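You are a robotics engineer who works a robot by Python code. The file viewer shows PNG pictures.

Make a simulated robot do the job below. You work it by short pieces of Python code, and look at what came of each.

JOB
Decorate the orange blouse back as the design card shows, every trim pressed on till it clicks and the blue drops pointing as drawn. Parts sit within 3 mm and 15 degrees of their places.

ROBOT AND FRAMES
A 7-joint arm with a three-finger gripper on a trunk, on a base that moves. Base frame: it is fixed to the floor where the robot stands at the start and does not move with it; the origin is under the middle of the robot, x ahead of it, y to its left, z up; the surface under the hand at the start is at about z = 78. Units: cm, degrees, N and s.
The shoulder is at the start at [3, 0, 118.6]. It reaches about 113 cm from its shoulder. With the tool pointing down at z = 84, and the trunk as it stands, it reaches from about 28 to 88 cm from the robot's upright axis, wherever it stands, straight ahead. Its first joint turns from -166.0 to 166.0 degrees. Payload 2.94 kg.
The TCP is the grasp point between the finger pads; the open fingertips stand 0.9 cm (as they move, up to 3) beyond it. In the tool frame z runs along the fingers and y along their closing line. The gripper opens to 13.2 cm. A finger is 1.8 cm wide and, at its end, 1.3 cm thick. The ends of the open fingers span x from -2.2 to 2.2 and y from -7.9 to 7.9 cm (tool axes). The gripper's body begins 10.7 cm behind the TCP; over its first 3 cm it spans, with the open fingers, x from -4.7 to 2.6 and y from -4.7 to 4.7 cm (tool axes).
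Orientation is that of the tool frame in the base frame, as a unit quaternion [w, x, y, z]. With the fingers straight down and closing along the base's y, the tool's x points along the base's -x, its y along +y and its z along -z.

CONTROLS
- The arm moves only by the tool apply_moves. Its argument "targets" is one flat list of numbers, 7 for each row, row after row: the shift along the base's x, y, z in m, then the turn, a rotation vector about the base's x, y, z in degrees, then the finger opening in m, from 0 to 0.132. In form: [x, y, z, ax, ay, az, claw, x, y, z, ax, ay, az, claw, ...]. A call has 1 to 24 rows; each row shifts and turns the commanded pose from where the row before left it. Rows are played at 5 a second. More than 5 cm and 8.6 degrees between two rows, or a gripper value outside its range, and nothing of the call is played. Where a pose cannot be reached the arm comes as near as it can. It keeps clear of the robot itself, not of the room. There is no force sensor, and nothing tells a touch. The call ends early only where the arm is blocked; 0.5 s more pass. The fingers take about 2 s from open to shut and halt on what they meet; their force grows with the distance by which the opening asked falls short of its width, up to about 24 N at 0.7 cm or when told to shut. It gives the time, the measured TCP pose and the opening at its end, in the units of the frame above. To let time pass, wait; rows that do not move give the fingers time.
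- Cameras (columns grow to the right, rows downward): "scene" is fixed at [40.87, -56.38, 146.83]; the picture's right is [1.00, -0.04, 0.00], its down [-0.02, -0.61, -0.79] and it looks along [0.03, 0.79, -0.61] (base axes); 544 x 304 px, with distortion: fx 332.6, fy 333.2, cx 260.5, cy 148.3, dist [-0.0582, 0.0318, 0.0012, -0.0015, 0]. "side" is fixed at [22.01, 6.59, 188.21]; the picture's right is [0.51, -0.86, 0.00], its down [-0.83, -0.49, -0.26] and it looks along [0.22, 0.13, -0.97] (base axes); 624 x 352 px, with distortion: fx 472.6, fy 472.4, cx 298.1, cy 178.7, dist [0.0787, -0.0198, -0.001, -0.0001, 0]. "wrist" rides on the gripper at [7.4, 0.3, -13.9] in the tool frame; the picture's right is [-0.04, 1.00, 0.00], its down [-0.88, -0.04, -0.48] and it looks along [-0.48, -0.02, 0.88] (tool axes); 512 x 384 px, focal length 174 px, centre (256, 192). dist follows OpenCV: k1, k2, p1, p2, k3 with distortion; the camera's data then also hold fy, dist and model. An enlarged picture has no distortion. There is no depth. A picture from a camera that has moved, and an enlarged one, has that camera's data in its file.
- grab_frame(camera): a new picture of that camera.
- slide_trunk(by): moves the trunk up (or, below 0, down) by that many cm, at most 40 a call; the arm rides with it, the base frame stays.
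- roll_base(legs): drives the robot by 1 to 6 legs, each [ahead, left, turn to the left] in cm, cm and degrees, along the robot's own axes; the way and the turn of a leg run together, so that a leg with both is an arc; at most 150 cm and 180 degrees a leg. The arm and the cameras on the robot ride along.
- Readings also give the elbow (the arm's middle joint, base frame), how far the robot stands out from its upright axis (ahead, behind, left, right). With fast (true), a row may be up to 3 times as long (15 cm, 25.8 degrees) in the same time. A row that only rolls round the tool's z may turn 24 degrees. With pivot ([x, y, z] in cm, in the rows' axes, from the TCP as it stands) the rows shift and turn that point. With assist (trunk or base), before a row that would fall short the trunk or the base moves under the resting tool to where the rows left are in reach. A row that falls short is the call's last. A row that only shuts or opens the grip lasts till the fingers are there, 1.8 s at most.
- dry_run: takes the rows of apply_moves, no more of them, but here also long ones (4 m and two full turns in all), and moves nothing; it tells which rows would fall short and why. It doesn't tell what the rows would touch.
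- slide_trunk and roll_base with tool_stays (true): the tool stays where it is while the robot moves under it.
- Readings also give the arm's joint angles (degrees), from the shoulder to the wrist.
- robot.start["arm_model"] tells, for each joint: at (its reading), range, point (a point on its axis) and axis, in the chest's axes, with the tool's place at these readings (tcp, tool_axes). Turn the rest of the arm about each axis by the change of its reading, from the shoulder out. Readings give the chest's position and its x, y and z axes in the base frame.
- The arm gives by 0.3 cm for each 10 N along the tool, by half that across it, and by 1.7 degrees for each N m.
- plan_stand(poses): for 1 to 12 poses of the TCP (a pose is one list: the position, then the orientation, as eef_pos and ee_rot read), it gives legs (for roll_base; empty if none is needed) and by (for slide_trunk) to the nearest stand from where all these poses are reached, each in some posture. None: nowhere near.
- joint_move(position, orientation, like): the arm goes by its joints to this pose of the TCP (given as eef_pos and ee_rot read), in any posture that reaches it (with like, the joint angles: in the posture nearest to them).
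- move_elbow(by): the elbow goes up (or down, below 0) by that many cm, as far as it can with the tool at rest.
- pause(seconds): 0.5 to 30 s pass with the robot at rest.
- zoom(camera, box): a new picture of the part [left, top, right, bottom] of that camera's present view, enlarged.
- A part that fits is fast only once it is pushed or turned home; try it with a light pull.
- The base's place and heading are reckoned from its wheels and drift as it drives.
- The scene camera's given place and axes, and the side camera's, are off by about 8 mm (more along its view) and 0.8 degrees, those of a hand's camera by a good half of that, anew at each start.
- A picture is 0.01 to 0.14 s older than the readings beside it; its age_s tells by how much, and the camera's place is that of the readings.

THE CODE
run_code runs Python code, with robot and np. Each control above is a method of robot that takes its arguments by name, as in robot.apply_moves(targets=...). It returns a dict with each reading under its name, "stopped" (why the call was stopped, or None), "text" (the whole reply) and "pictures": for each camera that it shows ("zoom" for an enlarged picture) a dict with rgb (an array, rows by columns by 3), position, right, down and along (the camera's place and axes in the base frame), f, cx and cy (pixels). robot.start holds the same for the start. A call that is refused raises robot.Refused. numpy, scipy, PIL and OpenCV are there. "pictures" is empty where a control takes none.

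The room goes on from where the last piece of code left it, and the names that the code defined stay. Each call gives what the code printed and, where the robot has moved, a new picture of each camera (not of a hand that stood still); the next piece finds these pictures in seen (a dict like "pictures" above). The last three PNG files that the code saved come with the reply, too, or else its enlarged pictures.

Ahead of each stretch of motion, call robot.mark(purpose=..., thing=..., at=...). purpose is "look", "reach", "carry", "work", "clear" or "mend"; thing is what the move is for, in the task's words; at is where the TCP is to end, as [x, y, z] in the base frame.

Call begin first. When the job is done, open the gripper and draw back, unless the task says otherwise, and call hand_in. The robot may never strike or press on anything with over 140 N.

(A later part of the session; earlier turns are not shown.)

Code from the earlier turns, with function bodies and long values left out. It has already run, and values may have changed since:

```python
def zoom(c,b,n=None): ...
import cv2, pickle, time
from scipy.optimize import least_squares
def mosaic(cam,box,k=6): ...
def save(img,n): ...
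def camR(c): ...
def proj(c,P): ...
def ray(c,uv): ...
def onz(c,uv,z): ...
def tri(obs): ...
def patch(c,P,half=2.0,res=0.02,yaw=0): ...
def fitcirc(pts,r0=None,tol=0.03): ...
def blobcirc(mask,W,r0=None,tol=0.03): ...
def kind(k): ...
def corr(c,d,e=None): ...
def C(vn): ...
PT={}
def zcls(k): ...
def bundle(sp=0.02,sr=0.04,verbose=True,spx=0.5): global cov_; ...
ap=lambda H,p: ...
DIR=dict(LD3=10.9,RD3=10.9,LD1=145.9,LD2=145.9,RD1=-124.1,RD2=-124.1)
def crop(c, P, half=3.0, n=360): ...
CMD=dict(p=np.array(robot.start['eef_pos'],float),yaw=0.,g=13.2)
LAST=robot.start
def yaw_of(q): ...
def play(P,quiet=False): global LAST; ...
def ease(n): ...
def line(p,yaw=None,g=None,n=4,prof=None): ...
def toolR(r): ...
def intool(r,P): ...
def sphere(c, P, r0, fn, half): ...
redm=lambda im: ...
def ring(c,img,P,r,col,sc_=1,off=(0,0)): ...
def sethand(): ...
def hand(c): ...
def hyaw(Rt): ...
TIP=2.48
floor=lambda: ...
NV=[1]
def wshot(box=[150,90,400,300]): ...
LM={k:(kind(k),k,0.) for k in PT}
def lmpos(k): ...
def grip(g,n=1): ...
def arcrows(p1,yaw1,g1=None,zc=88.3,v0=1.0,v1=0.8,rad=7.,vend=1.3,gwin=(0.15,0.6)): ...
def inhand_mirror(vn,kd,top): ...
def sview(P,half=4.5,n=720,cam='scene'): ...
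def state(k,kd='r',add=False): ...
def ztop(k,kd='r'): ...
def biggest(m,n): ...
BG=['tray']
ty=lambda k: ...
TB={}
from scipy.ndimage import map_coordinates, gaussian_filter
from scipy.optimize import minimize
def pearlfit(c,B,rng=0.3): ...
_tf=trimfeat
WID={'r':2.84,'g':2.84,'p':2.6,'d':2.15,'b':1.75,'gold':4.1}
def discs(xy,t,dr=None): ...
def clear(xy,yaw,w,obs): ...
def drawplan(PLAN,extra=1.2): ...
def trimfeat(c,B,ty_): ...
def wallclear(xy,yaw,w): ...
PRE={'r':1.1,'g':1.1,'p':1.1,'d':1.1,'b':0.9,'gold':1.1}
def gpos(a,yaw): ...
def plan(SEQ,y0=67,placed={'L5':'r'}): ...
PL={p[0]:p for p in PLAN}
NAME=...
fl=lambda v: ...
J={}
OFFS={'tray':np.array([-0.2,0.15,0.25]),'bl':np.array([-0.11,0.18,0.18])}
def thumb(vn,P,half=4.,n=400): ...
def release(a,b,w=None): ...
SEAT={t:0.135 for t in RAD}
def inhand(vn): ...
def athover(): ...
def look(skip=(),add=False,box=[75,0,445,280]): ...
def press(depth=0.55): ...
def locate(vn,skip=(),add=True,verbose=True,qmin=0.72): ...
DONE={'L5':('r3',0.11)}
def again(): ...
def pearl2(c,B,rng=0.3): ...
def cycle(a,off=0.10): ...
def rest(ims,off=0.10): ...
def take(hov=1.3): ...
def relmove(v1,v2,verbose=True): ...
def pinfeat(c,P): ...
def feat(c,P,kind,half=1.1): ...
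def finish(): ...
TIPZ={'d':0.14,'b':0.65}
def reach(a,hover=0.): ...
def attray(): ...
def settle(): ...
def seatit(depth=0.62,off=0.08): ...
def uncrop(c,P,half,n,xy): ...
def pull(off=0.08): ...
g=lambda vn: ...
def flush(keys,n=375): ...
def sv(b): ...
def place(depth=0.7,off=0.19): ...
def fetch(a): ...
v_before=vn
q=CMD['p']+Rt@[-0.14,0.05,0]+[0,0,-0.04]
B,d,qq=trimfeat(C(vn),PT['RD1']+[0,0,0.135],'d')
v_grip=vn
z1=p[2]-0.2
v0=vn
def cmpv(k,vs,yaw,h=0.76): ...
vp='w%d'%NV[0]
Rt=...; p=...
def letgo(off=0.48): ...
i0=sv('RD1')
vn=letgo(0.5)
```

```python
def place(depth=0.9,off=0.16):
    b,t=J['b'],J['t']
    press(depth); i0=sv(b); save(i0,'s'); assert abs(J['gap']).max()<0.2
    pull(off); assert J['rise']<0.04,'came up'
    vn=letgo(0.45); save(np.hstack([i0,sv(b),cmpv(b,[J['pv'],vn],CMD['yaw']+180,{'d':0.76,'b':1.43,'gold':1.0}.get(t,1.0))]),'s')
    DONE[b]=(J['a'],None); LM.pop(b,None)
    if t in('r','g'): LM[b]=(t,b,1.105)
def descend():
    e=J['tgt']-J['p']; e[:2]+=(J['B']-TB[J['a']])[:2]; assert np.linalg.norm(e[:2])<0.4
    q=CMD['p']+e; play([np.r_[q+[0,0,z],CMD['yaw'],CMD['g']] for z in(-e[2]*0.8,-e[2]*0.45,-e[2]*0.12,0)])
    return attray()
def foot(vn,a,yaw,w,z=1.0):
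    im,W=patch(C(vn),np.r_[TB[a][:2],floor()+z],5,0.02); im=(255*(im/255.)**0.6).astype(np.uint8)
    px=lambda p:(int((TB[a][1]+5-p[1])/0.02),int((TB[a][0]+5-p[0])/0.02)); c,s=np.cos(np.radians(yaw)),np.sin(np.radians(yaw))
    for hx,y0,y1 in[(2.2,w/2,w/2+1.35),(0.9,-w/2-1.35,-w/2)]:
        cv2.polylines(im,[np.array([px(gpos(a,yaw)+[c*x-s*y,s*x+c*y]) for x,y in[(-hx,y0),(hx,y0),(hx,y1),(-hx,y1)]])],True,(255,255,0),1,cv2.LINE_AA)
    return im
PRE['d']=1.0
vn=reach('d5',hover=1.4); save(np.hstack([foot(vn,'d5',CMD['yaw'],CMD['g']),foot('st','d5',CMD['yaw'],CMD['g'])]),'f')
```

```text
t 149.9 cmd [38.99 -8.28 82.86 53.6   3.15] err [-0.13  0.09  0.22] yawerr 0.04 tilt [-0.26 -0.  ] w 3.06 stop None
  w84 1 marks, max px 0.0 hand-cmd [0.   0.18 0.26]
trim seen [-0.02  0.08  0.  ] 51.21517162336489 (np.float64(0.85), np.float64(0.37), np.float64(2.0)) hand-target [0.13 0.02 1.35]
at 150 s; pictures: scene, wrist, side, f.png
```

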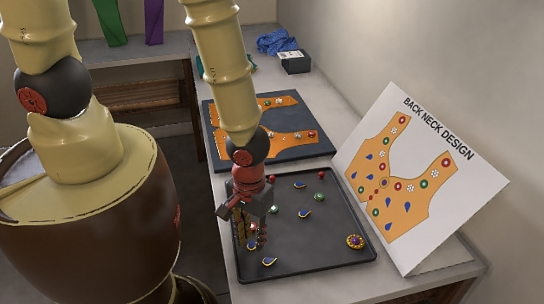

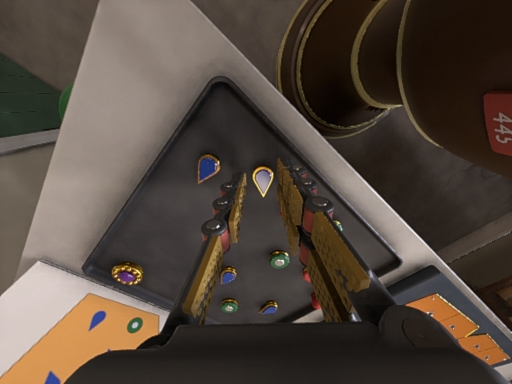

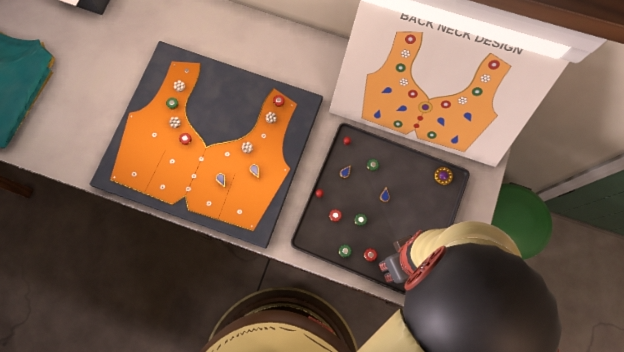

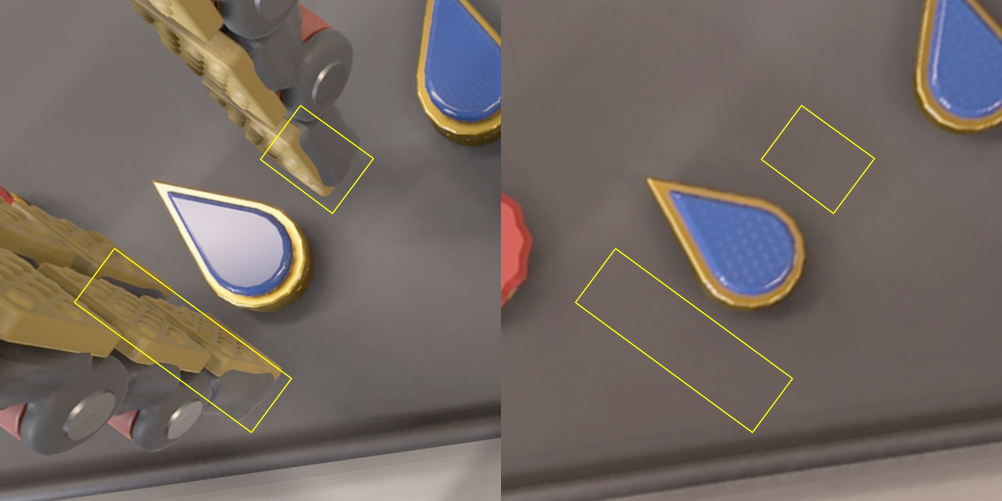

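```python
def dropfit(c,B):
    B=np.array(B,float); im,W=patch(c,B+[0,0,0.87],2.6); im=cv2.GaussianBlur(im,(0,0),1.0).astype(float); R,G,Bl=im[...,0],im[...,1],im[...,2]; s=R+G+Bl+1; n=len(im)
    m=((Bl-R)/s>0.085)&(Bl>35); m=cv2.morphologyEx(m.astype(np.uint8),cv2.MORPH_OPEN,np.ones((2,2),np.uint8))
    nl,lab,stt,cen=cv2.connectedComponentsWithStats(cv2.dilate(m,np.ones((7,7),np.uint8)))
    i=max(range(1,nl),key=lambda i:stt[i,4]/(1+(np.linalg.norm(cen[i]-n/2)/50)**4)); pts=np.argwhere((lab==i)&(m>0))[:,::-1]
    hm=np.zeros((n,n),np.uint8); cv2.fillConvexPoly(hm,cv2.convexHull(pts.astype(np.int32)),1)
    p=cv2.findContours(hm,cv2.RETR_EXTERNAL,cv2.CHAIN_APPROX_NONE)[0][0][:,0]; p=W[p[:,1],p[:,0],:2]
    v=p-B[:2]; far=v[np.linalg.norm(v,axis=1).argmax()]
    def sd(x):
        u=np.array([np.cos(x[2]),np.sin(x[2])]); q=p-x[:2]; a=q@u; b=abs(q@[-u[1],u[0]]); r=x[3]; sa=r/2.03; ca=np.sqrt(1-sa*sa)
        return np.where(a*ca-b*sa<0,np.hypot(a,b)-r,a*sa+b*ca-r)/0.02
    o=least_squares(sd,np.r_[B[:2],np.arctan2(far[1],far[0]),0.85],loss='cauchy',bounds=([-np.inf]*3+[0.7],[np.inf]*3+[1.0]))
    return np.r_[o.x[:2],B[2]],(np.degrees(o.x[2])+180)%360-180,(round(float(o.x[3]),2),round(float((abs(o.fun)<2).mean()),2))
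def trimfeat(c,B,ty_): return pearl2(c,B) if ty_=='p' else dropfit(c,B) if ty_=='d' else _tf(c,B,ty_)
for v,B in[(vn,TB['d5']),('st',TB['d5']),('w83',PT['RD1']+[0,0,.135]),('w83',PT['RD2']+[0,0,.135])]:
    b,d,q=dropfit(C(v),B); print(v,(b-B).round(2),round(d,1),q)
attray()
vn=descend(); ims=[thumb(vn,TB['d5']+[0,0,.7])]; save(ims[0],'f'); settle()
ims.append(take()); save(np.hstack(ims),'f')
```

```text
w84 [-0.03  0.07  0.  ] 53.5 (0.86, 1.0)
st [-0.02 -0.01  0.  ] 53.8 (0.87, 1.0)
w83 [-0.   -0.02  0.  ] -124.1 (0.85, 1.0)
w83 [-0.04  0.    0.  ] -123.3 (0.88, 0.98)
  w85 1 marks, max px 0.0 hand-cmd [0.   0.18 0.26]
trim seen [-0.03  0.07  0.  ] 53.44421676298049 (0.86, 1.0) hand-target [0.13 0.02 1.35]
t 151.0 cmd [38.83 -8.23 81.51 53.6   3.15] err [-0.03  0.05  0.31] yawerr 0.04 tilt [-0.26 -0.  ] w 3.06 stop None
  w86 1 marks, max px 0.0 hand-cmd [0.02 0.21 0.35]
trim seen [-0.    0.03  0.  ] 53.65832658569241 (0.86, 1.0) hand-target [-0.02  0.1   0.09]
t 153.1 cmd [38.83 -8.23 81.51 53.6   1.25] err [0.   0.07 0.26] yawerr -0.01 tilt [0.05 0.15] w 2.11 stop None
  w87 1 marks, max px 0.0 hand-cmd [0.02 0.21 0.31]
gripped: hand moved [ 0.    0.   -0.04] trim moved [-0.03  0.05  0.  ] 52.46492928000802
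t 157.0 cmd [ 34.15  48.55  84.63 147.04   1.25] err [-0.07  0.04  0.35] yawerr 0.33 tilt [-0.14 -0.08] w 2.11 stop None
  w88 11 marks, max px 0.5 hand-cmd [-0.08  0.13  0.44]
in hand [-0.04  0.02  2.67] was [0.03 0.01 2.67] (0.86, 0.91) to go [ 0.09  0.05 -1.46] turn -0.9 w 2.11
at 157 s; pictures: scene, wrist, side, f.png
```

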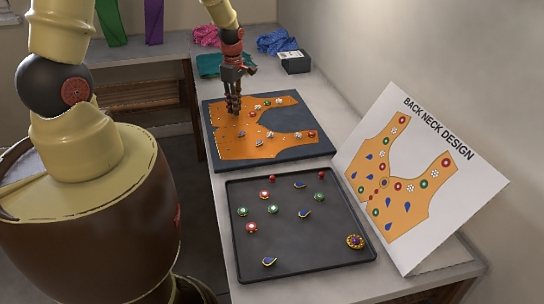

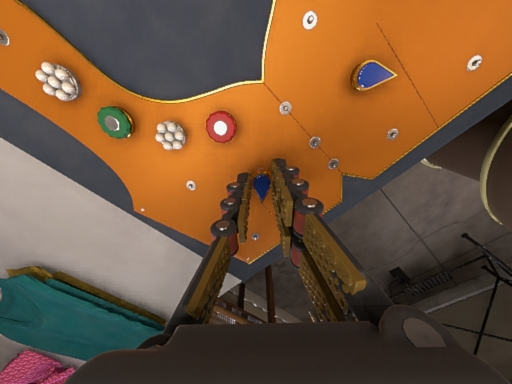

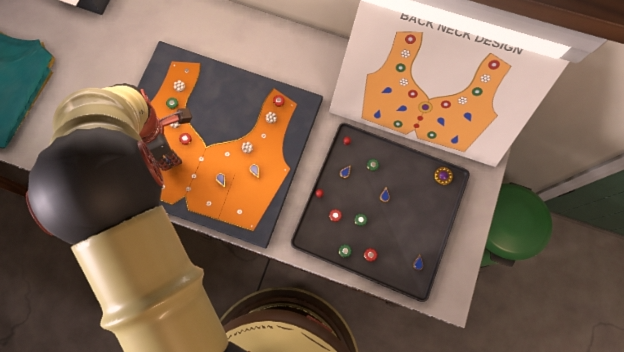

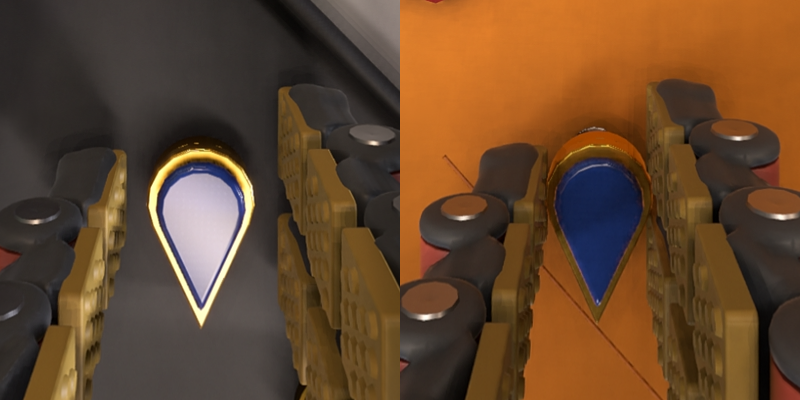

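```python
p,Rt=hand(C(J['hv'])); J['go']=J['go']-Rt@[0.06,0,0]
place()
```

```text
t 158.6 cmd [ 34.19  48.63  82.28 147.04   1.25] err [-0.06  0.11  1.22] yawerr 0.19 tilt [-0.21 -0.3 ] w 2.11 stop None
  w89 11 marks, max px 0.9 hand-cmd [-0.06  0.11  1.34]
pressed: trim-seat [-0.05 -0.    0.  ] in hand [-0.06  0.03  2.67] 146.64670470329384 deflection 0.9
t 159.7 cmd [ 34.19  48.63  83.45 147.04   1.25] err [-0.07  0.11  0.02] yawerr 0.22 tilt [-0.1  -0.33] w 2.11 stop None
  w90 10 marks, max px 0.6 hand-cmd [-0.07  0.11  0.13]
  tracked 111 median px 0.08 hand moved [-0.012 -0.002 -0.031]
pulled: in hand [-0.06  0.02  2.67] 146.61929401441193
t 160.9 cmd [ 34.19  48.63  83.16 147.04   3.06] err [-0.14  0.12  0.19] yawerr 0.33 tilt [-0.22  0.06] w 3.08 stop None
  w91 11 marks, max px 1.0 hand-cmd [-0.09  0.15  0.31]
  tracked 104 median px 0.19 hand moved [-0.018  0.039 -0.118]
LD2 released: off place [-0.05 -0.  ] dir err 0.6 (0.87, 1.0)
at 161 s; pictures: scene, wrist, side, s.png
```

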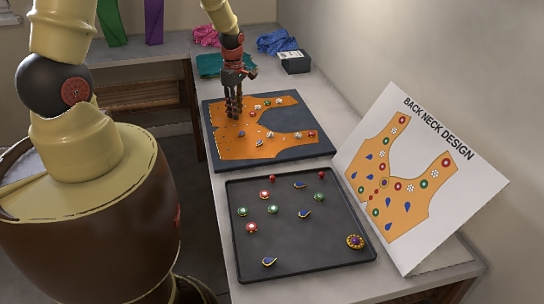

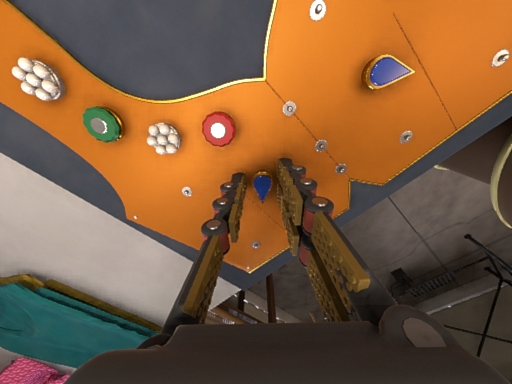

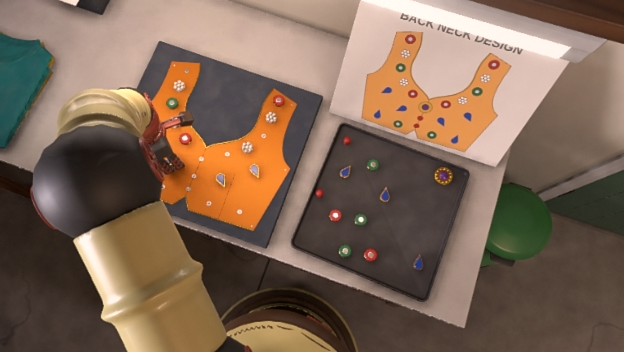

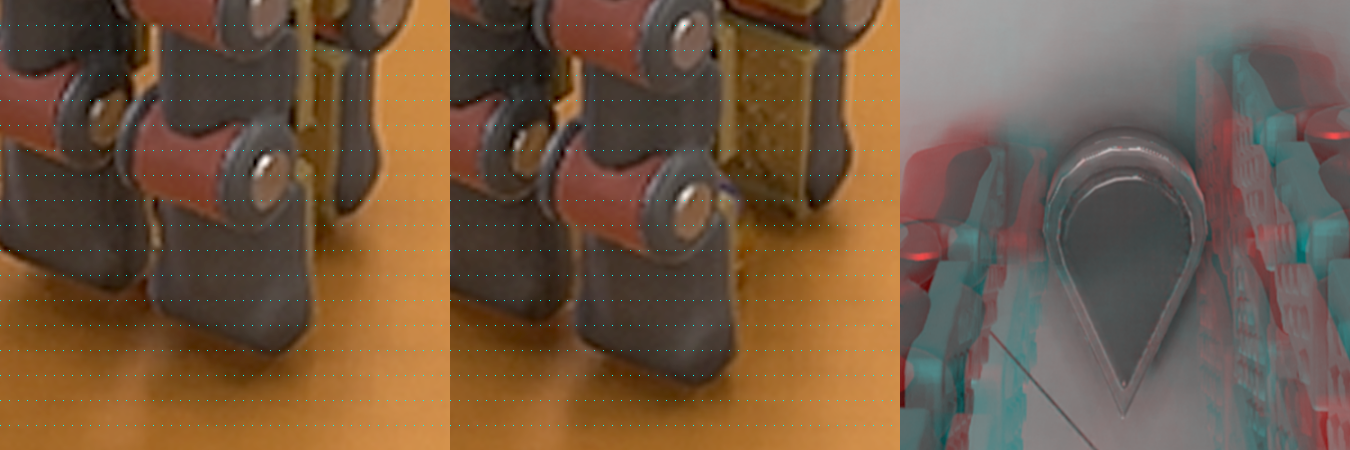

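```python
PL['b2']=('b2','C2',119.5,69.,0,0); TIPZ['b']=0.58; PRE['b']=0.85
print([(y,round(wallclear(gpos('b2',y),y,2.6),2),round(wallclear(gpos('b2',y),y,1.7),2)) for y in(115,117,119.5,122)])
def reach(a,hover=0.):
    OFFS['tray']=np.array([-0.08,0.18,0.30]); OFFS['bl']=np.array([-0.05,0.19,0.32])
    _,b,yp,yq,c1,c2=PL[a]; t=ty(a); tip=TIPZ.get(t,0.2)
    tgt=np.r_[gpos(a,yp),floor()+tip+TIP]; J.clear(); J.update(a=a,b=b,t=t,tgt=tgt,yp=yp,yq=yq)
    robot.mark(purpose='reach',thing=NAME[t],at=fl(tgt))
    play(arcrows(tgt+[0,0,hover]-OFFS['tray'],yp,WID[t]+PRE[t],v0=1.5,v1=max(0.5,(2.1 if t=='b' else 1.5)-hover)))
    return attray()
vn=reach('b2',hover=1.1); save(np.hstack([foot(vn,'b2',CMD['yaw'],CMD['g']),foot('st','b2',CMD['yaw'],CMD['g']),sview(TB['b2']+[0,0,1.3],4,501)[0]]),'f')
```

```text
[(115, np.float64(0.3), np.float64(0.17)), (117, np.float64(0.34), np.float64(0.22)), (119.5, np.float64(0.24), np.float64(0.28)), (122, np.float64(0.14), np.float64(0.32))]
t 163.9 cmd [ 45.62  14.38  83.01 119.5    2.6 ] err [ 0.05 -0.03  0.28] yawerr 0.24 tilt [ 0.04 -0.16] w 2.6 stop None
  w92 4 marks, max px 1.0 hand-cmd [-0.03  0.03  0.33]
trim seen [ 0.03 -0.01  0.  ] None (np.float64(0.88), np.float64(0.47)) hand-target [ 0.05 -0.15  1.13]
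at 164 s; pictures: scene, wrist, side, f.png
```

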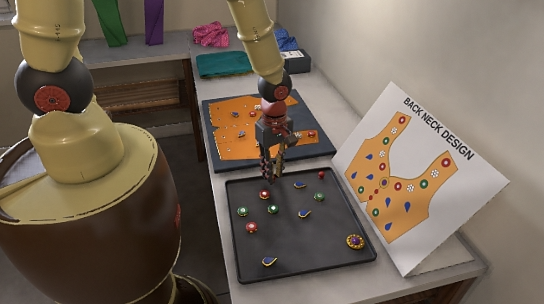

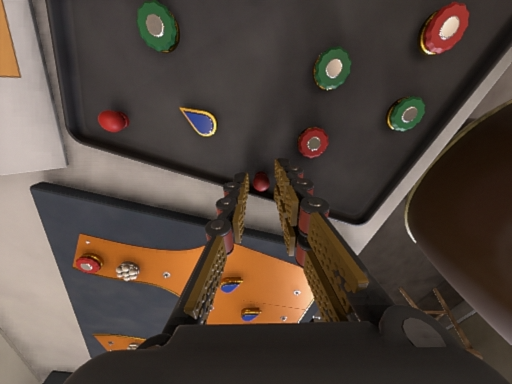

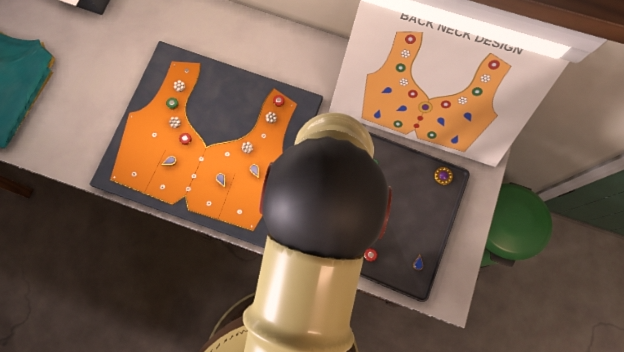

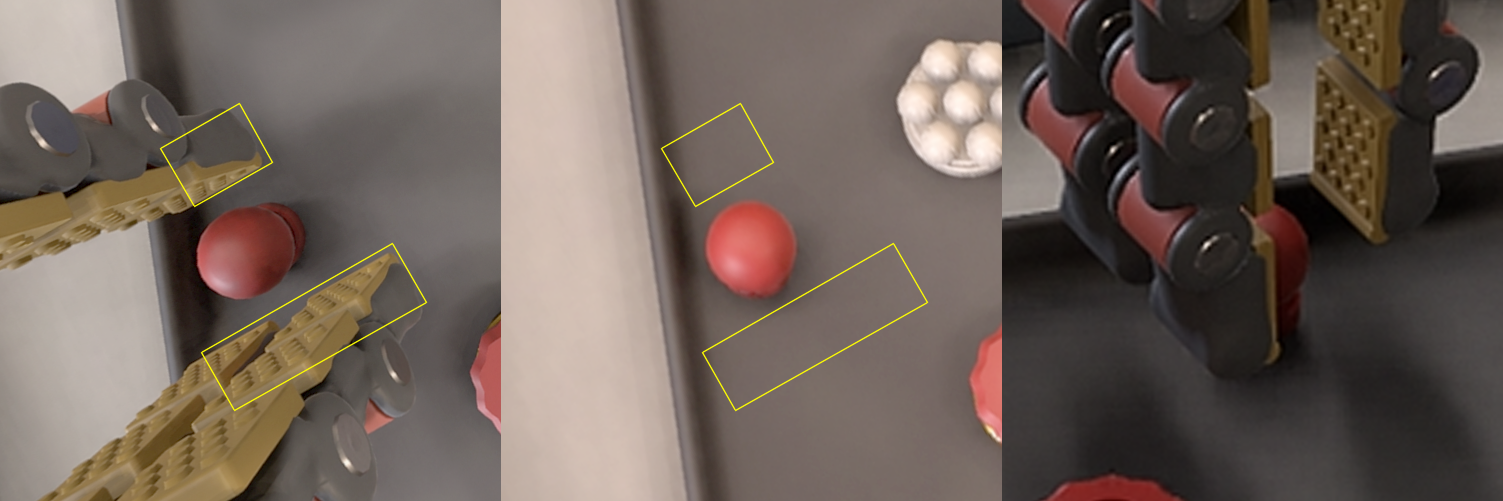

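```python
vn=descend(); p,Rt=hand(C(vn)); print('in hand',((J['B']-p)@Rt).round(2))
save(np.hstack([thumb(vn,TB['b2']+[0,0,1.3],3,501),sview(TB['b2']+[0,0,1.3],3,501)[0]]),'f')
```

```text
t 165.1 cmd [ 45.61  14.52  81.87 119.5    2.6 ] err [0.1  0.01 0.18] yawerr 0.24 tilt [ 0.1  -0.06] w 2.6 stop None
  w93 4 marks, max px 1.1 hand-cmd [0.   0.1  0.35]
trim seen [ 0.3  -0.47  0.  ] None (np.float64(0.72), np.float64(0.51)) hand-target [0.07 0.07 0.02]
in hand [0.23 0.07 3.08]
at 165 s; pictures: scene, wrist, side, f.png
```

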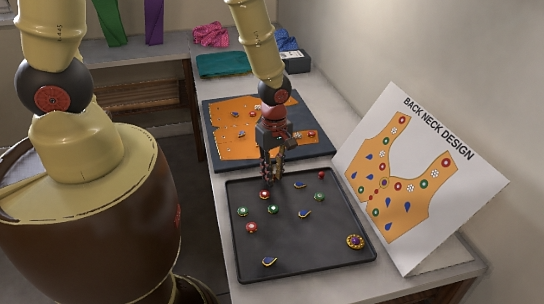

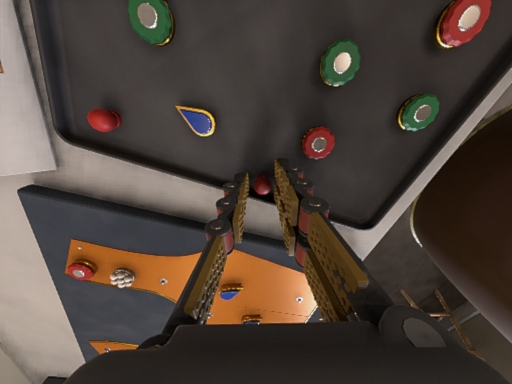

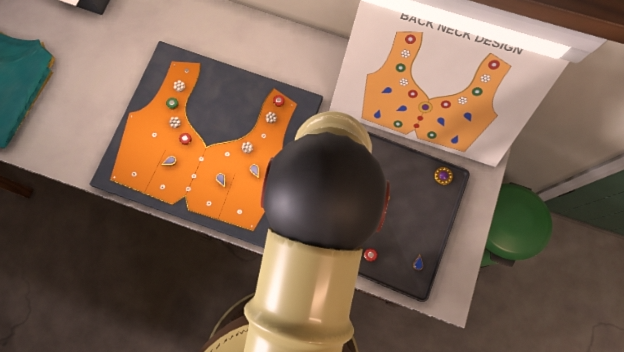

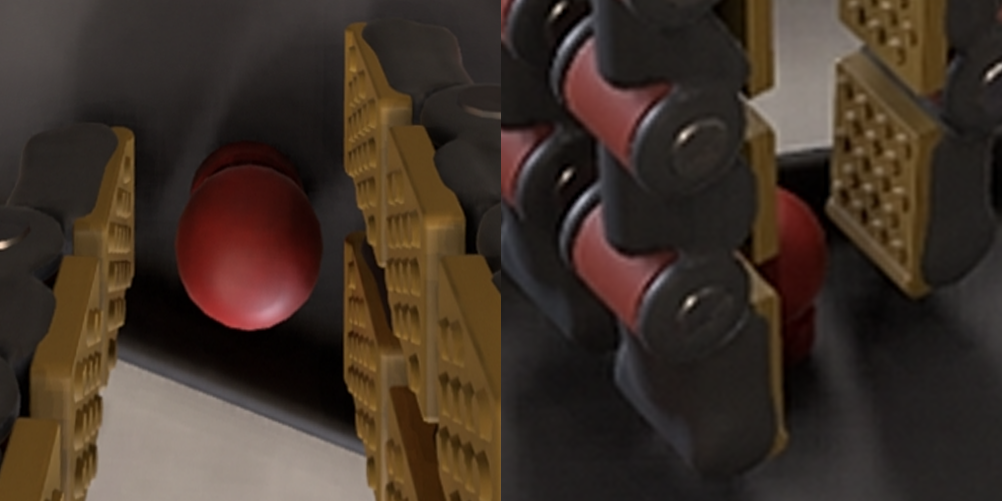

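```python
def beadfit(c,B):
    P=np.array(B,float)+[0,0,1.28]; half=1.8; n=181; im,_=crop(c,P,half,n); im=cv2.GaussianBlur(im,(0,0),1).astype(float)
    ch=[np.log(im[...,i]+20) for i in range(3)]
    t=np.radians(np.arange(-35,216,5)); U=np.c_[np.cos(t),-np.sin(t)]
    def sc(x,r=0.88):
        f=lambda g,k:map_coordinates(g,((x+U*k)[:,::-1].T+half)/0.02,order=1)
        d=np.sqrt(sum((f(g,r-0.05)-f(g,r+0.05))**2 for g in ch)); return -np.minimum(d,0.5).mean()
    best=min((sc(np.array([x,y])),x,y) for x in np.arange(-.5,.51,.04) for y in np.arange(-.5,.51,.04))
    o=minimize(sc,best[1:],method='Nelder-Mead',options=dict(initial_simplex=np.array(best[1:])+np.vstack([np.zeros(2),np.eye(2)*0.03])))
    u=uncrop(c,P,half,n,(o.x+half)/0.02); return onz(c,u,P[2])-[0,0,1.28],None,(round(-o.fun,2),)
def trimfeat(c,B,ty_): return {'p':pearl2,'d':dropfit,'b':beadfit}[ty_](c,B) if ty_ in('p','d','b') else _tf(c,B,ty_)
B,_,q=beadfit(C(vn),TB['b2']); J['B']=B; h=(B-p)@Rt; print((B-TB['b2']).round(2),q,h.round(2))
q=CMD['p']+Rt@[0,h[1]-0.02,0]
play([np.r_[q,CMD['yaw'],CMD['g']],np.r_[q,CMD['yaw'],0.85]]); J['w']=LAST['gripper_width']
v0=vn; vn,p,Rt=look(); B,_,q=beadfit(C(vn),TB['b2']); J['h']=(B-p)@Rt; print((B-TB['b2']).round(2),q,J['h'].round(2))
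save(np.hstack([thumb(vn,TB['b2']+[0,0,1.3],3,501),sview(TB['b2']+[0,0,1.3],3,501)[0]]),'f')
```

```text
[ 0.05 -0.04  0.  ] (np.float64(0.5),) [-0.27  0.07  3.08]
t 166.1 cmd [ 45.57  14.5   81.87 119.5    0.85] err [-0.07  0.26  0.06] yawerr 0.24 tilt [ 0.04 -0.16] w 1.7 stop None
  w94 4 marks, max px 0.9 hand-cmd [-0.05  0.21  0.35]
[ 0.06 -0.01  0.  ] (np.float64(0.48),) [-0.17 -0.    3.08]
at 166 s; pictures: scene, wrist, side, f.png
```

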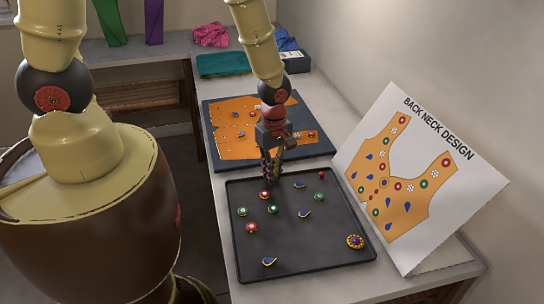

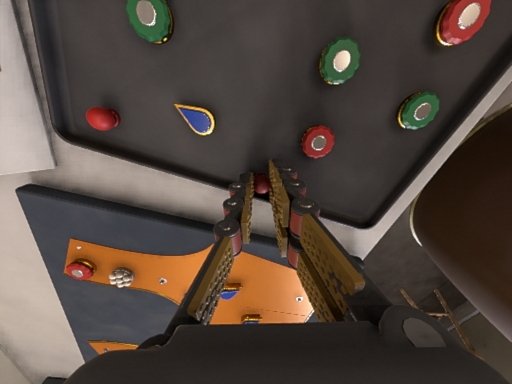

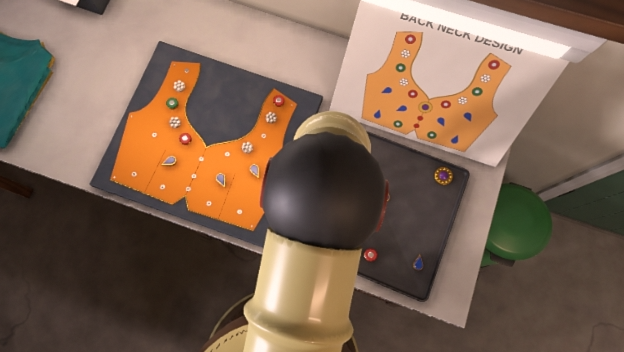

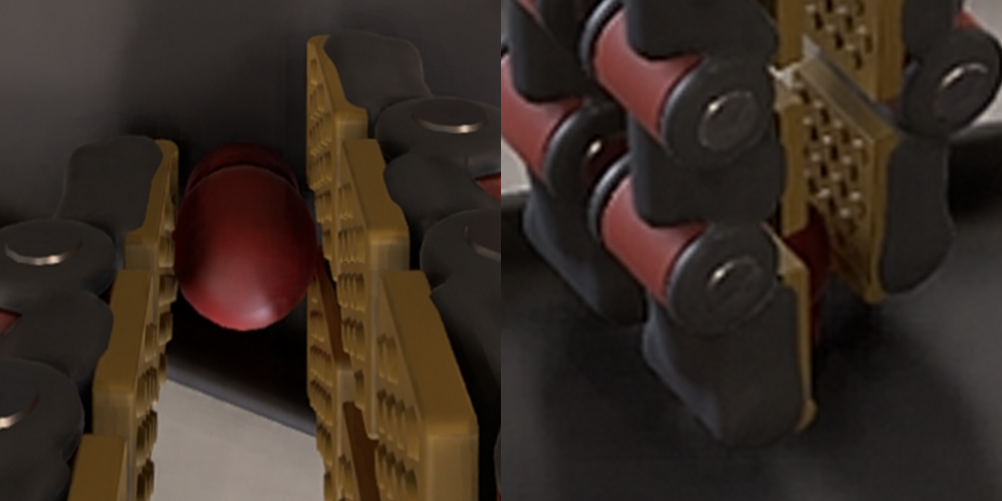

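```python
def carry(hov=1.3):
    a,b,t,h=J['a'],J['b'],J['t'],J['h']; yq=J['yq']
    c,s=np.cos(np.radians(yq)),np.sin(np.radians(yq))
    tgt=PT[b]+[c*h[0]+s*h[1],s*h[0]-c*h[1],SEAT[t]+h[2]]
    robot.mark(purpose='carry',thing=NAME[t],at=fl(tgt))
    play(arcrows(tgt+[0,0,hov]-OFFS['bl'],yq,v0=1.4))
    return athover()
J['yq']=80.
carry(); vn=J['hv']; p,Rt=hand(C(vn))
save(np.hstack([thumb(vn,p+Rt@J['h']+[0,0,1.3],3,501),sview(PT['C2']+[0,0,1.6],3,501)[0]]),'f')
```

```text
t 168.9 cmd [30.5  41.36 84.99 80.    0.85] err [-0.12  0.27  0.26] yawerr 0.34 tilt [-0.09 -0.07] w 1.7 stop None
  w95 6 marks, max px 0.3 hand-cmd [-0.04  0.3   0.32]
in hand [-0.11 -0.02  3.08] was [-0.17 -0.    3.08] (np.float64(0.49),) to go [-0.02 -0.05 -1.3 ] turn 0 w 1.7
at 169 s; pictures: scene, wrist, side, f.png
```

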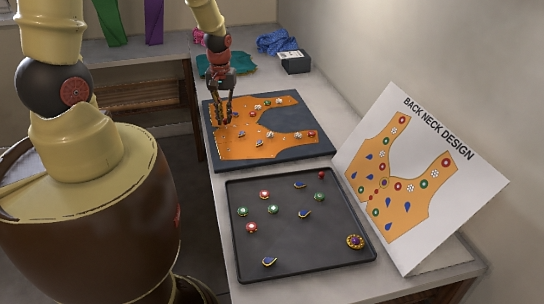

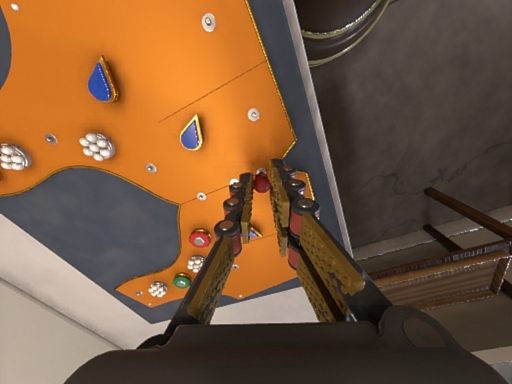

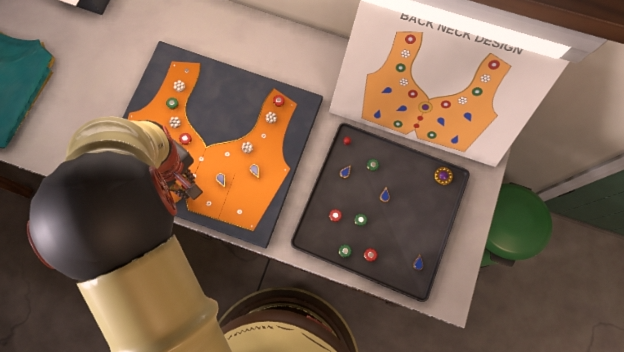

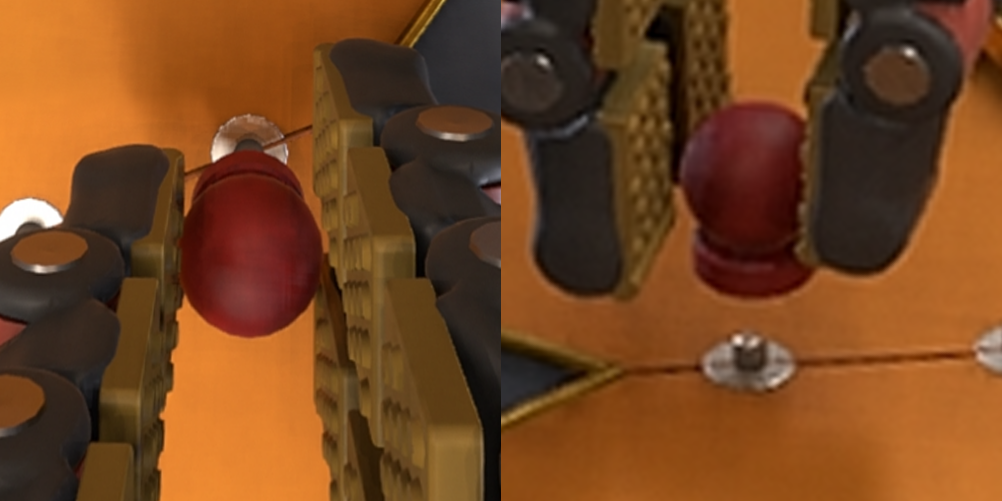

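```python
J['go']=J['go']+Rt@[0.05,0,0]
place(0.85,0.17)
```

```text
t 170.6 cmd [30.47 41.26 82.84 80.    0.85] err [-0.12  0.1   1.14] yawerr 0.35 tilt [-0.25 -0.06] w 1.7 stop None
  w96 5 marks, max px 0.3 hand-cmd [-0.04  0.26  1.16]
pressed: trim-seat [ 0.01 -0.03 -0.02] in hand [-0.18 -0.04  3.08] None deflection 0.83
t 171.7 cmd [30.47 41.26 83.83 80.    0.85] err [-0.13  0.1   0.15] yawerr 0.18 tilt [-0.25 -0.06] w 1.7 stop None
  w97 5 marks, max px 0.4 hand-cmd [-0.05  0.25  0.17]
  tracked 112 median px 0.13 hand moved [-0.006 -0.004 -0.001]
pulled: in hand [-0.18 -0.04  3.08] None
t 172.7 cmd [30.47 41.26 83.55 80.    2.65] err [-0.17 -0.    0.18] yawerr 0.18 tilt [-0.34 -0.13] w 2.69 stop None
  w98 5 marks, max px 0.4 hand-cmd [0.02 0.18 0.29]
  tracked 109 median px 0.19 hand moved [ 0.064 -0.077 -0.152]
C2 released: off place [-0.02 -0.02] dir err None (np.float64(0.5),)
at 173 s; pictures: scene, wrist, side, s.png
```

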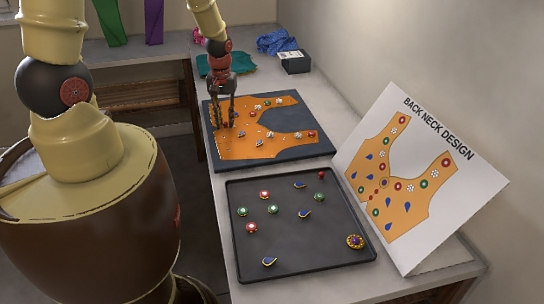

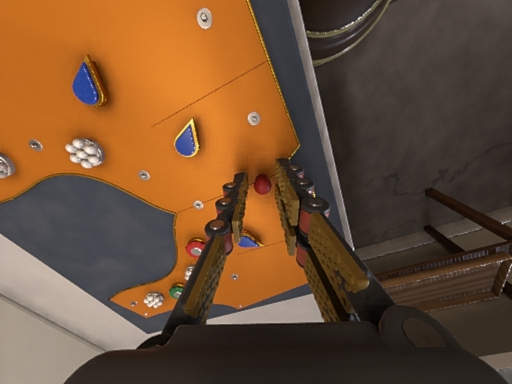

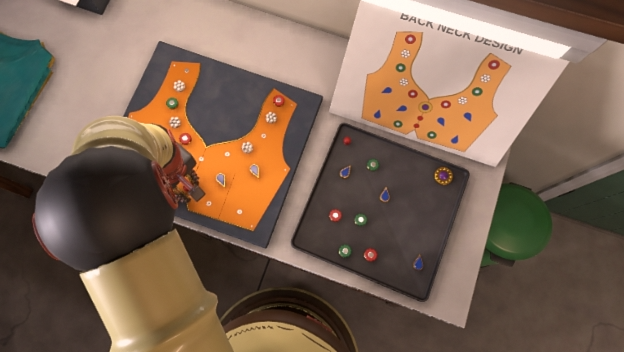

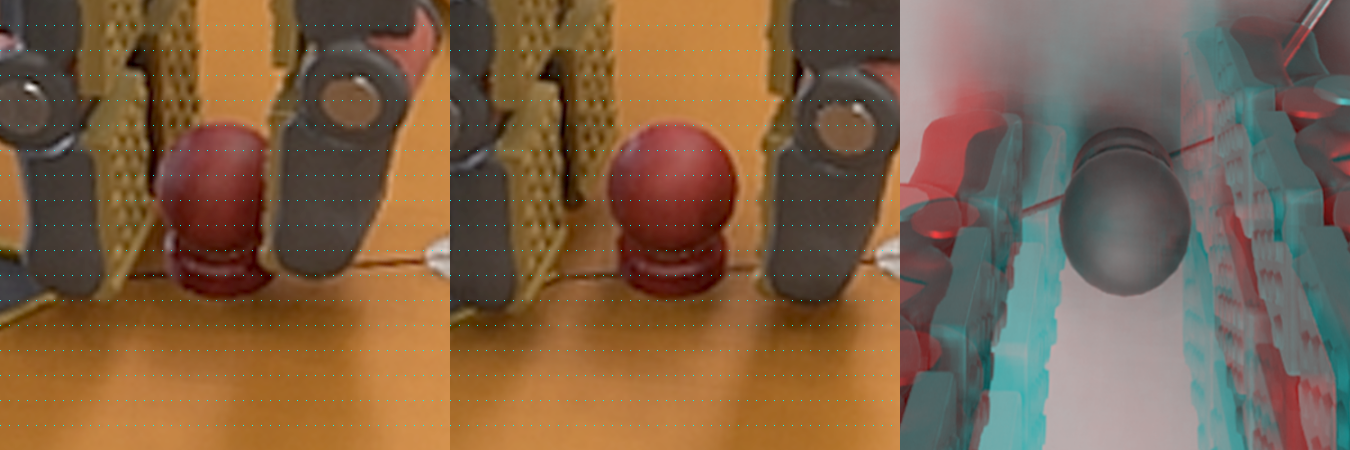

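```python
def fetch(a):
    vn=reach(a); ims=[thumb(vn,TB[a]+[0,0,.7])]; save(ims[0],'f'); settle()
    im=take(); im[200,::6]=(0,255,255); im[::6,200]=(0,255,255); im[146,::6]=(0,255,0); im[254,::6]=(0,255,0); ims.append(im); save(np.hstack(ims),'f')
    assert np.linalg.norm(J['go'][:2])<0.45 and abs(J['dd'])<8
fetch('d3'); place()
```

```text
t 176.1 cmd [52.57  1.09 81.47 20.8   3.15] err [-0.08  0.23  0.14] yawerr 0.29 tilt [-0.11 -0.02] w 3.18 stop None
  w99 2 marks, max px 0.1 hand-cmd [-0.15  0.33  0.26]
trim seen [-0.03 -0.02  0.  ] 20.52108395644194 (0.87, 1.0) hand-target [-0.07  0.15 -0.04]
t 177.7 cmd [52.57  1.09 81.47 20.8   1.25] err [-0.22  0.31  0.19] yawerr 0.29 tilt [ 0.02 -0.11] w 2.12 stop None
  w100 2 marks, max px 0.1 hand-cmd [-0.16  0.38  0.3 ]
gripped: hand moved [-0.01  0.05  0.03] trim moved [-0.03  0.22  0.  ] 18.81129025679948
t 182.6 cmd [ 37.53  55.92  84.53 147.89   1.25] err [0.08 0.07 0.28] yawerr -0.05 tilt [-0.21 -0.3 ] w 2.12 stop None
  w101 6 marks, max px 1.0 hand-cmd [0.05 0.23 0.36]
in hand [-0.06  0.01  2.62] was [-0.02  0.    2.62] (0.87, 0.88) to go [-0.06 -0.04 -1.34] turn -0.2 w 2.12
t 184.3 cmd [ 37.48  55.88  82.3  147.89   1.25] err [-0.03  0.11  1.15] yawerr 0.06 tilt [-0.03 -0.11] w 2.12 stop None
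  w102 6 marks, max px 0.8 hand-cmd [0.02 0.23 1.25]
pressed: trim-seat [-0.04  0.   -0.01] in hand [-0.06  0.02  2.62] 146.0612615083984 deflection 0.89
t 185.4 cmd [ 37.48  55.88  83.38 147.89   1.25] err [-0.03  0.11  0.07] yawerr -0.05 tilt [-0.03 -0.11] w 2.12 stop None
  w103 6 marks, max px 0.9 hand-cmd [0.02 0.23 0.16]
  tracked 181 median px 0.15 hand moved [-0.004 -0.003  0.002]
pulled: in hand [-0.06  0.02  2.62] 145.95065121193522
t 186.3 cmd [ 37.48  55.88  83.09 147.89   3.07] err [0.05 0.2  0.08] yawerr -0.05 tilt [-0.03 -0.11] w 3.07 stop None
  w104 6 marks, max px 0.7 hand-cmd [0.02 0.27 0.25]
  tracked 185 median px 0.26 hand moved [ 0.007  0.046 -0.22 ]
LD1 released: off place [-0.04  0.  ] dir err 0.3 (0.86, 0.99)
at 186 s; pictures: scene, wrist, side, f.png, s.png
```

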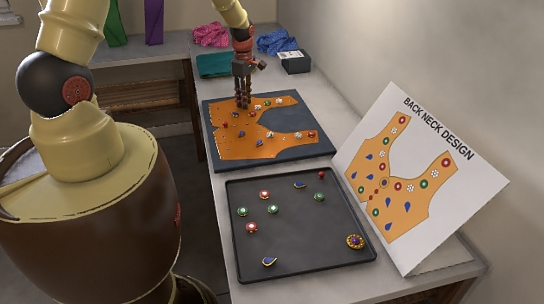

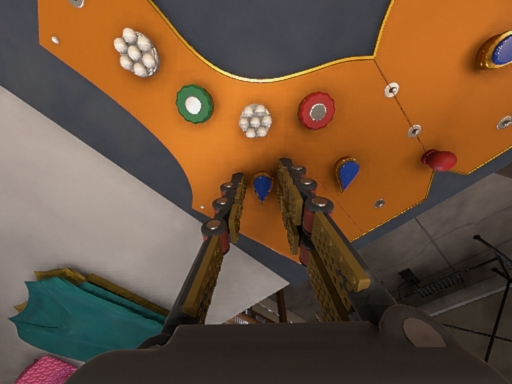

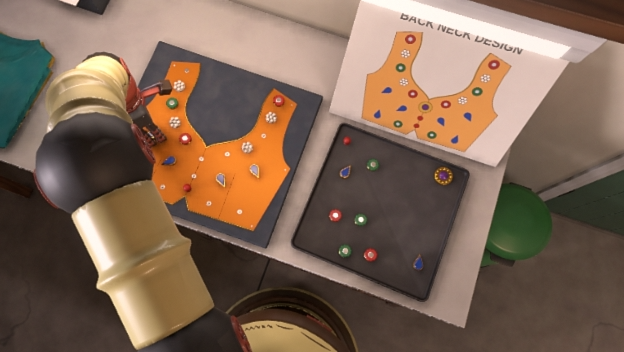

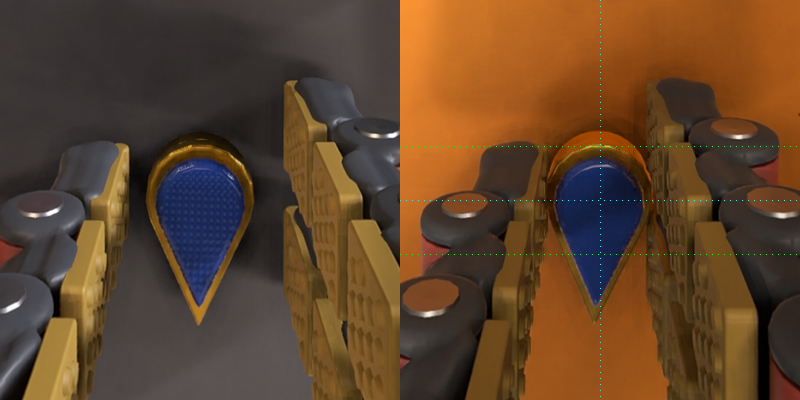

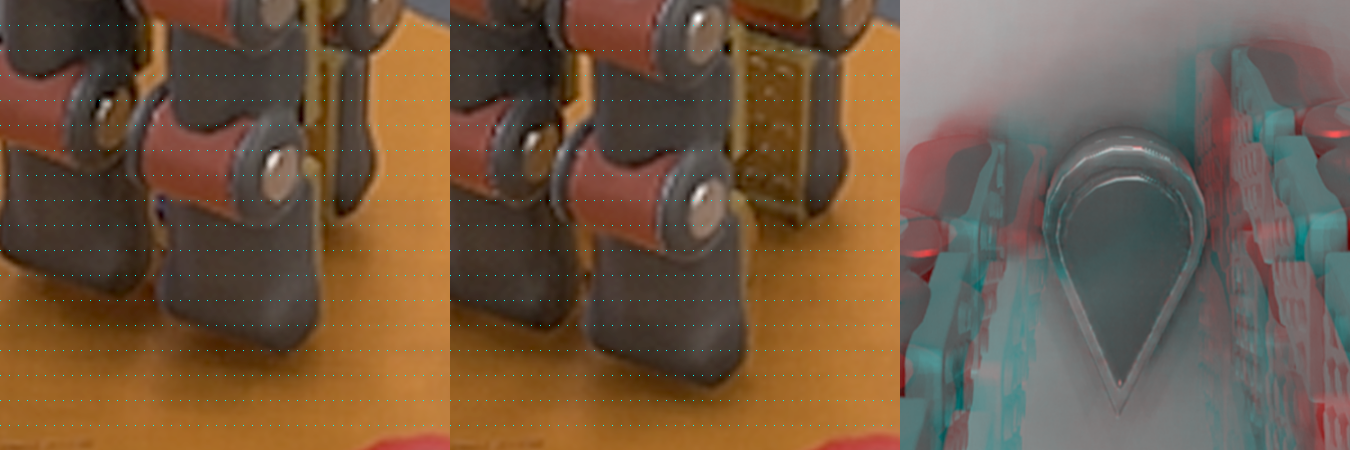

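```python
vn=reach('b1',hover=1.1); f0=foot(vn,'b1',CMD['yaw'],CMD['g']); save(f0,'f')
assert np.linalg.norm((J['B']-TB['b1'])[:2])<0.15
vn=descend(); p,Rt=hand(C(vn)); h=(J['B']-p)@Rt; print('in hand',h.round(2))
save(np.hstack([f0,thumb(vn,TB['b1']+[0,0,1.3],3,501)]),'f')
assert abs(h[0])<0.3 and abs(h[1])<0.2
if abs(h[1]-0.02)>0.06:
    q=CMD['p']+Rt@[0,h[1]-0.02,0]; play([np.r_[q,CMD['yaw'],CMD['g']],np.r_[q,CMD['yaw'],0.85]])
else: grip(0.85)
J['w']=LAST['gripper_width']
vn,p,Rt=look(); B,_,q=beadfit(C(vn),TB['b1']); J['h']=(B-p)@Rt; print((B-TB['b1']).round(2),q,J['h'].round(2))
save(np.hstack([f0,thumb(vn,TB['b1']+[0,0,1.3],3,501),sview(TB['b1']+[0,0,1.3],3,501)[0]]),'f')
```

```text
t 189.7 cmd [60.1  15.46 83.01 96.    2.6 ] err [-0.05 -0.09  0.1 ] yawerr 0.16 tilt [ 0. -0.] w 2.61 stop None
  w105 1 marks, max px 0.0 hand-cmd [-0.08  0.11  0.23]
trim seen [ 0.02 -0.02  0.  ] None (np.float64(0.5),) hand-target [ 0.   -0.07  1.03]
t 190.8 cmd [60.12 15.51 81.98 96.    2.6 ] err [0.01 0.17 0.28] yawerr 0.16 tilt [0.08 0.09] w 2.61 stop None
  w106 1 marks, max px 0.0 hand-cmd [-0.02  0.19  0.32]
trim seen [ 0.02 -0.02  0.  ] None (np.float64(0.5),) hand-target [0.08 0.06 0.1 ]
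in hand [0.07 0.08 3.16]
t 191.7 cmd [60.12 15.51 81.98 96.    0.85] err [0.12 0.   0.06] yawerr 0.16 tilt [0.08 0.09] w 1.67 stop None
  w107 1 marks, max px 0.0 hand-cmd [-0.02  0.18  0.23]
[ 0.09 -0.04  0.  ] (np.float64(0.49),) [0.09 0.   3.07]
at 192 s; pictures: scene, wrist, side, f.png
```

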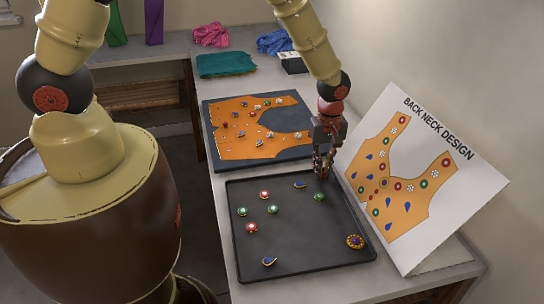

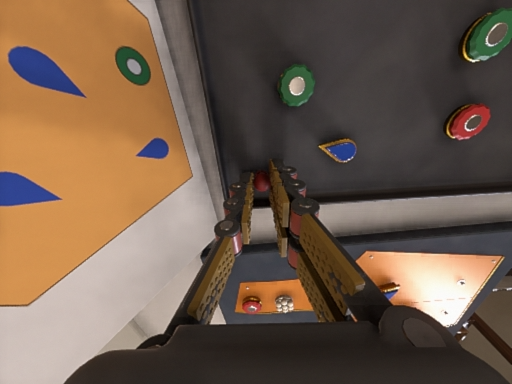

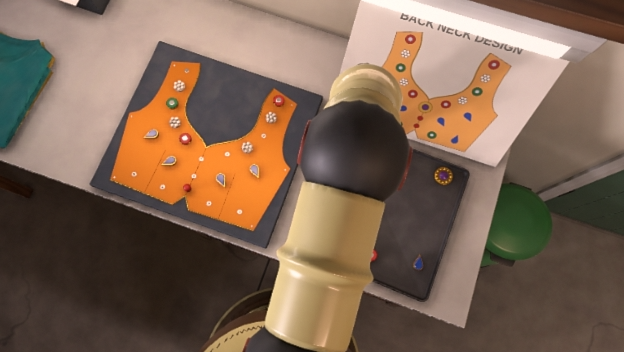

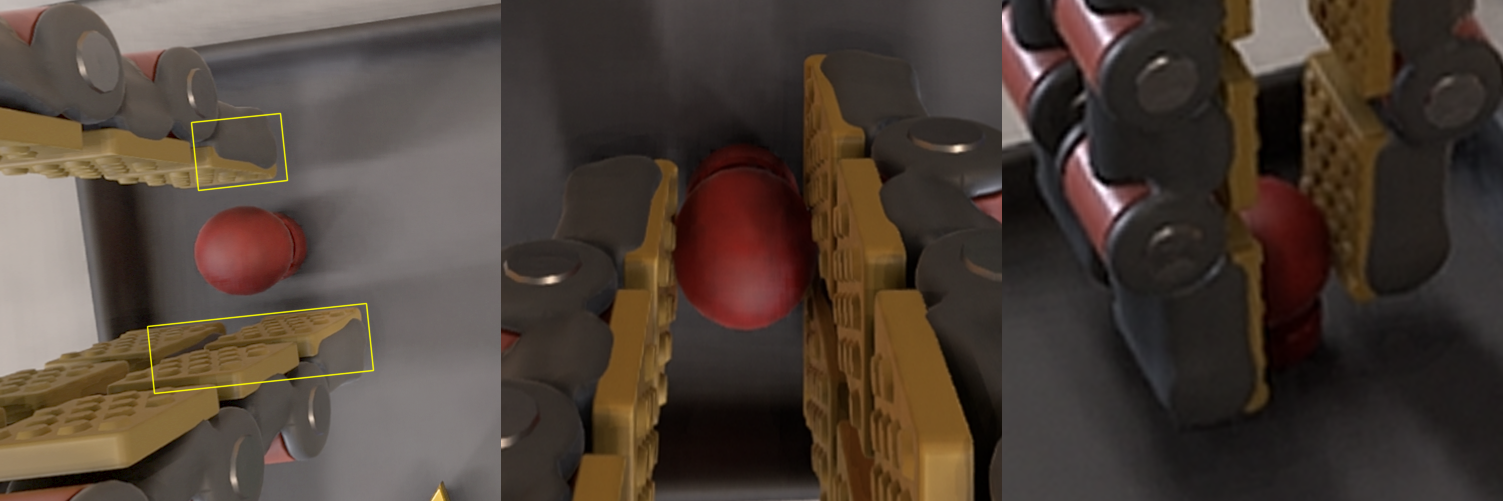

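```python
J['h'][2]=3.1; J['yq']=9.
carry(); vn=J['hv']; p,Rt=hand(C(vn))
im=thumb(vn,p+Rt@J['h']+[0,0,1.28],3,501); im[250,::6]=(0,255,255); im[::6,250]=(0,255,255)
save(np.hstack([im,sview(PT['C1']+[0,0,1.6],5,501)[0]]),'f')
```

```text
t 195.0 cmd [33.86 42.17 85.02  9.    0.85] err [-0.02  0.03  0.29] yawerr 0.18 tilt [-0.24  0.1 ] w 1.67 stop None
  w108 7 marks, max px 0.7 hand-cmd [0.15 0.22 0.35]
in hand [ 0.06 -0.    3.1 ] was [0.09 0.   3.1 ] (np.float64(0.49),) to go [-0.21 -0.03 -1.33] turn 0 w 1.67
at 195 s; pictures: scene, wrist, side, f.png
```

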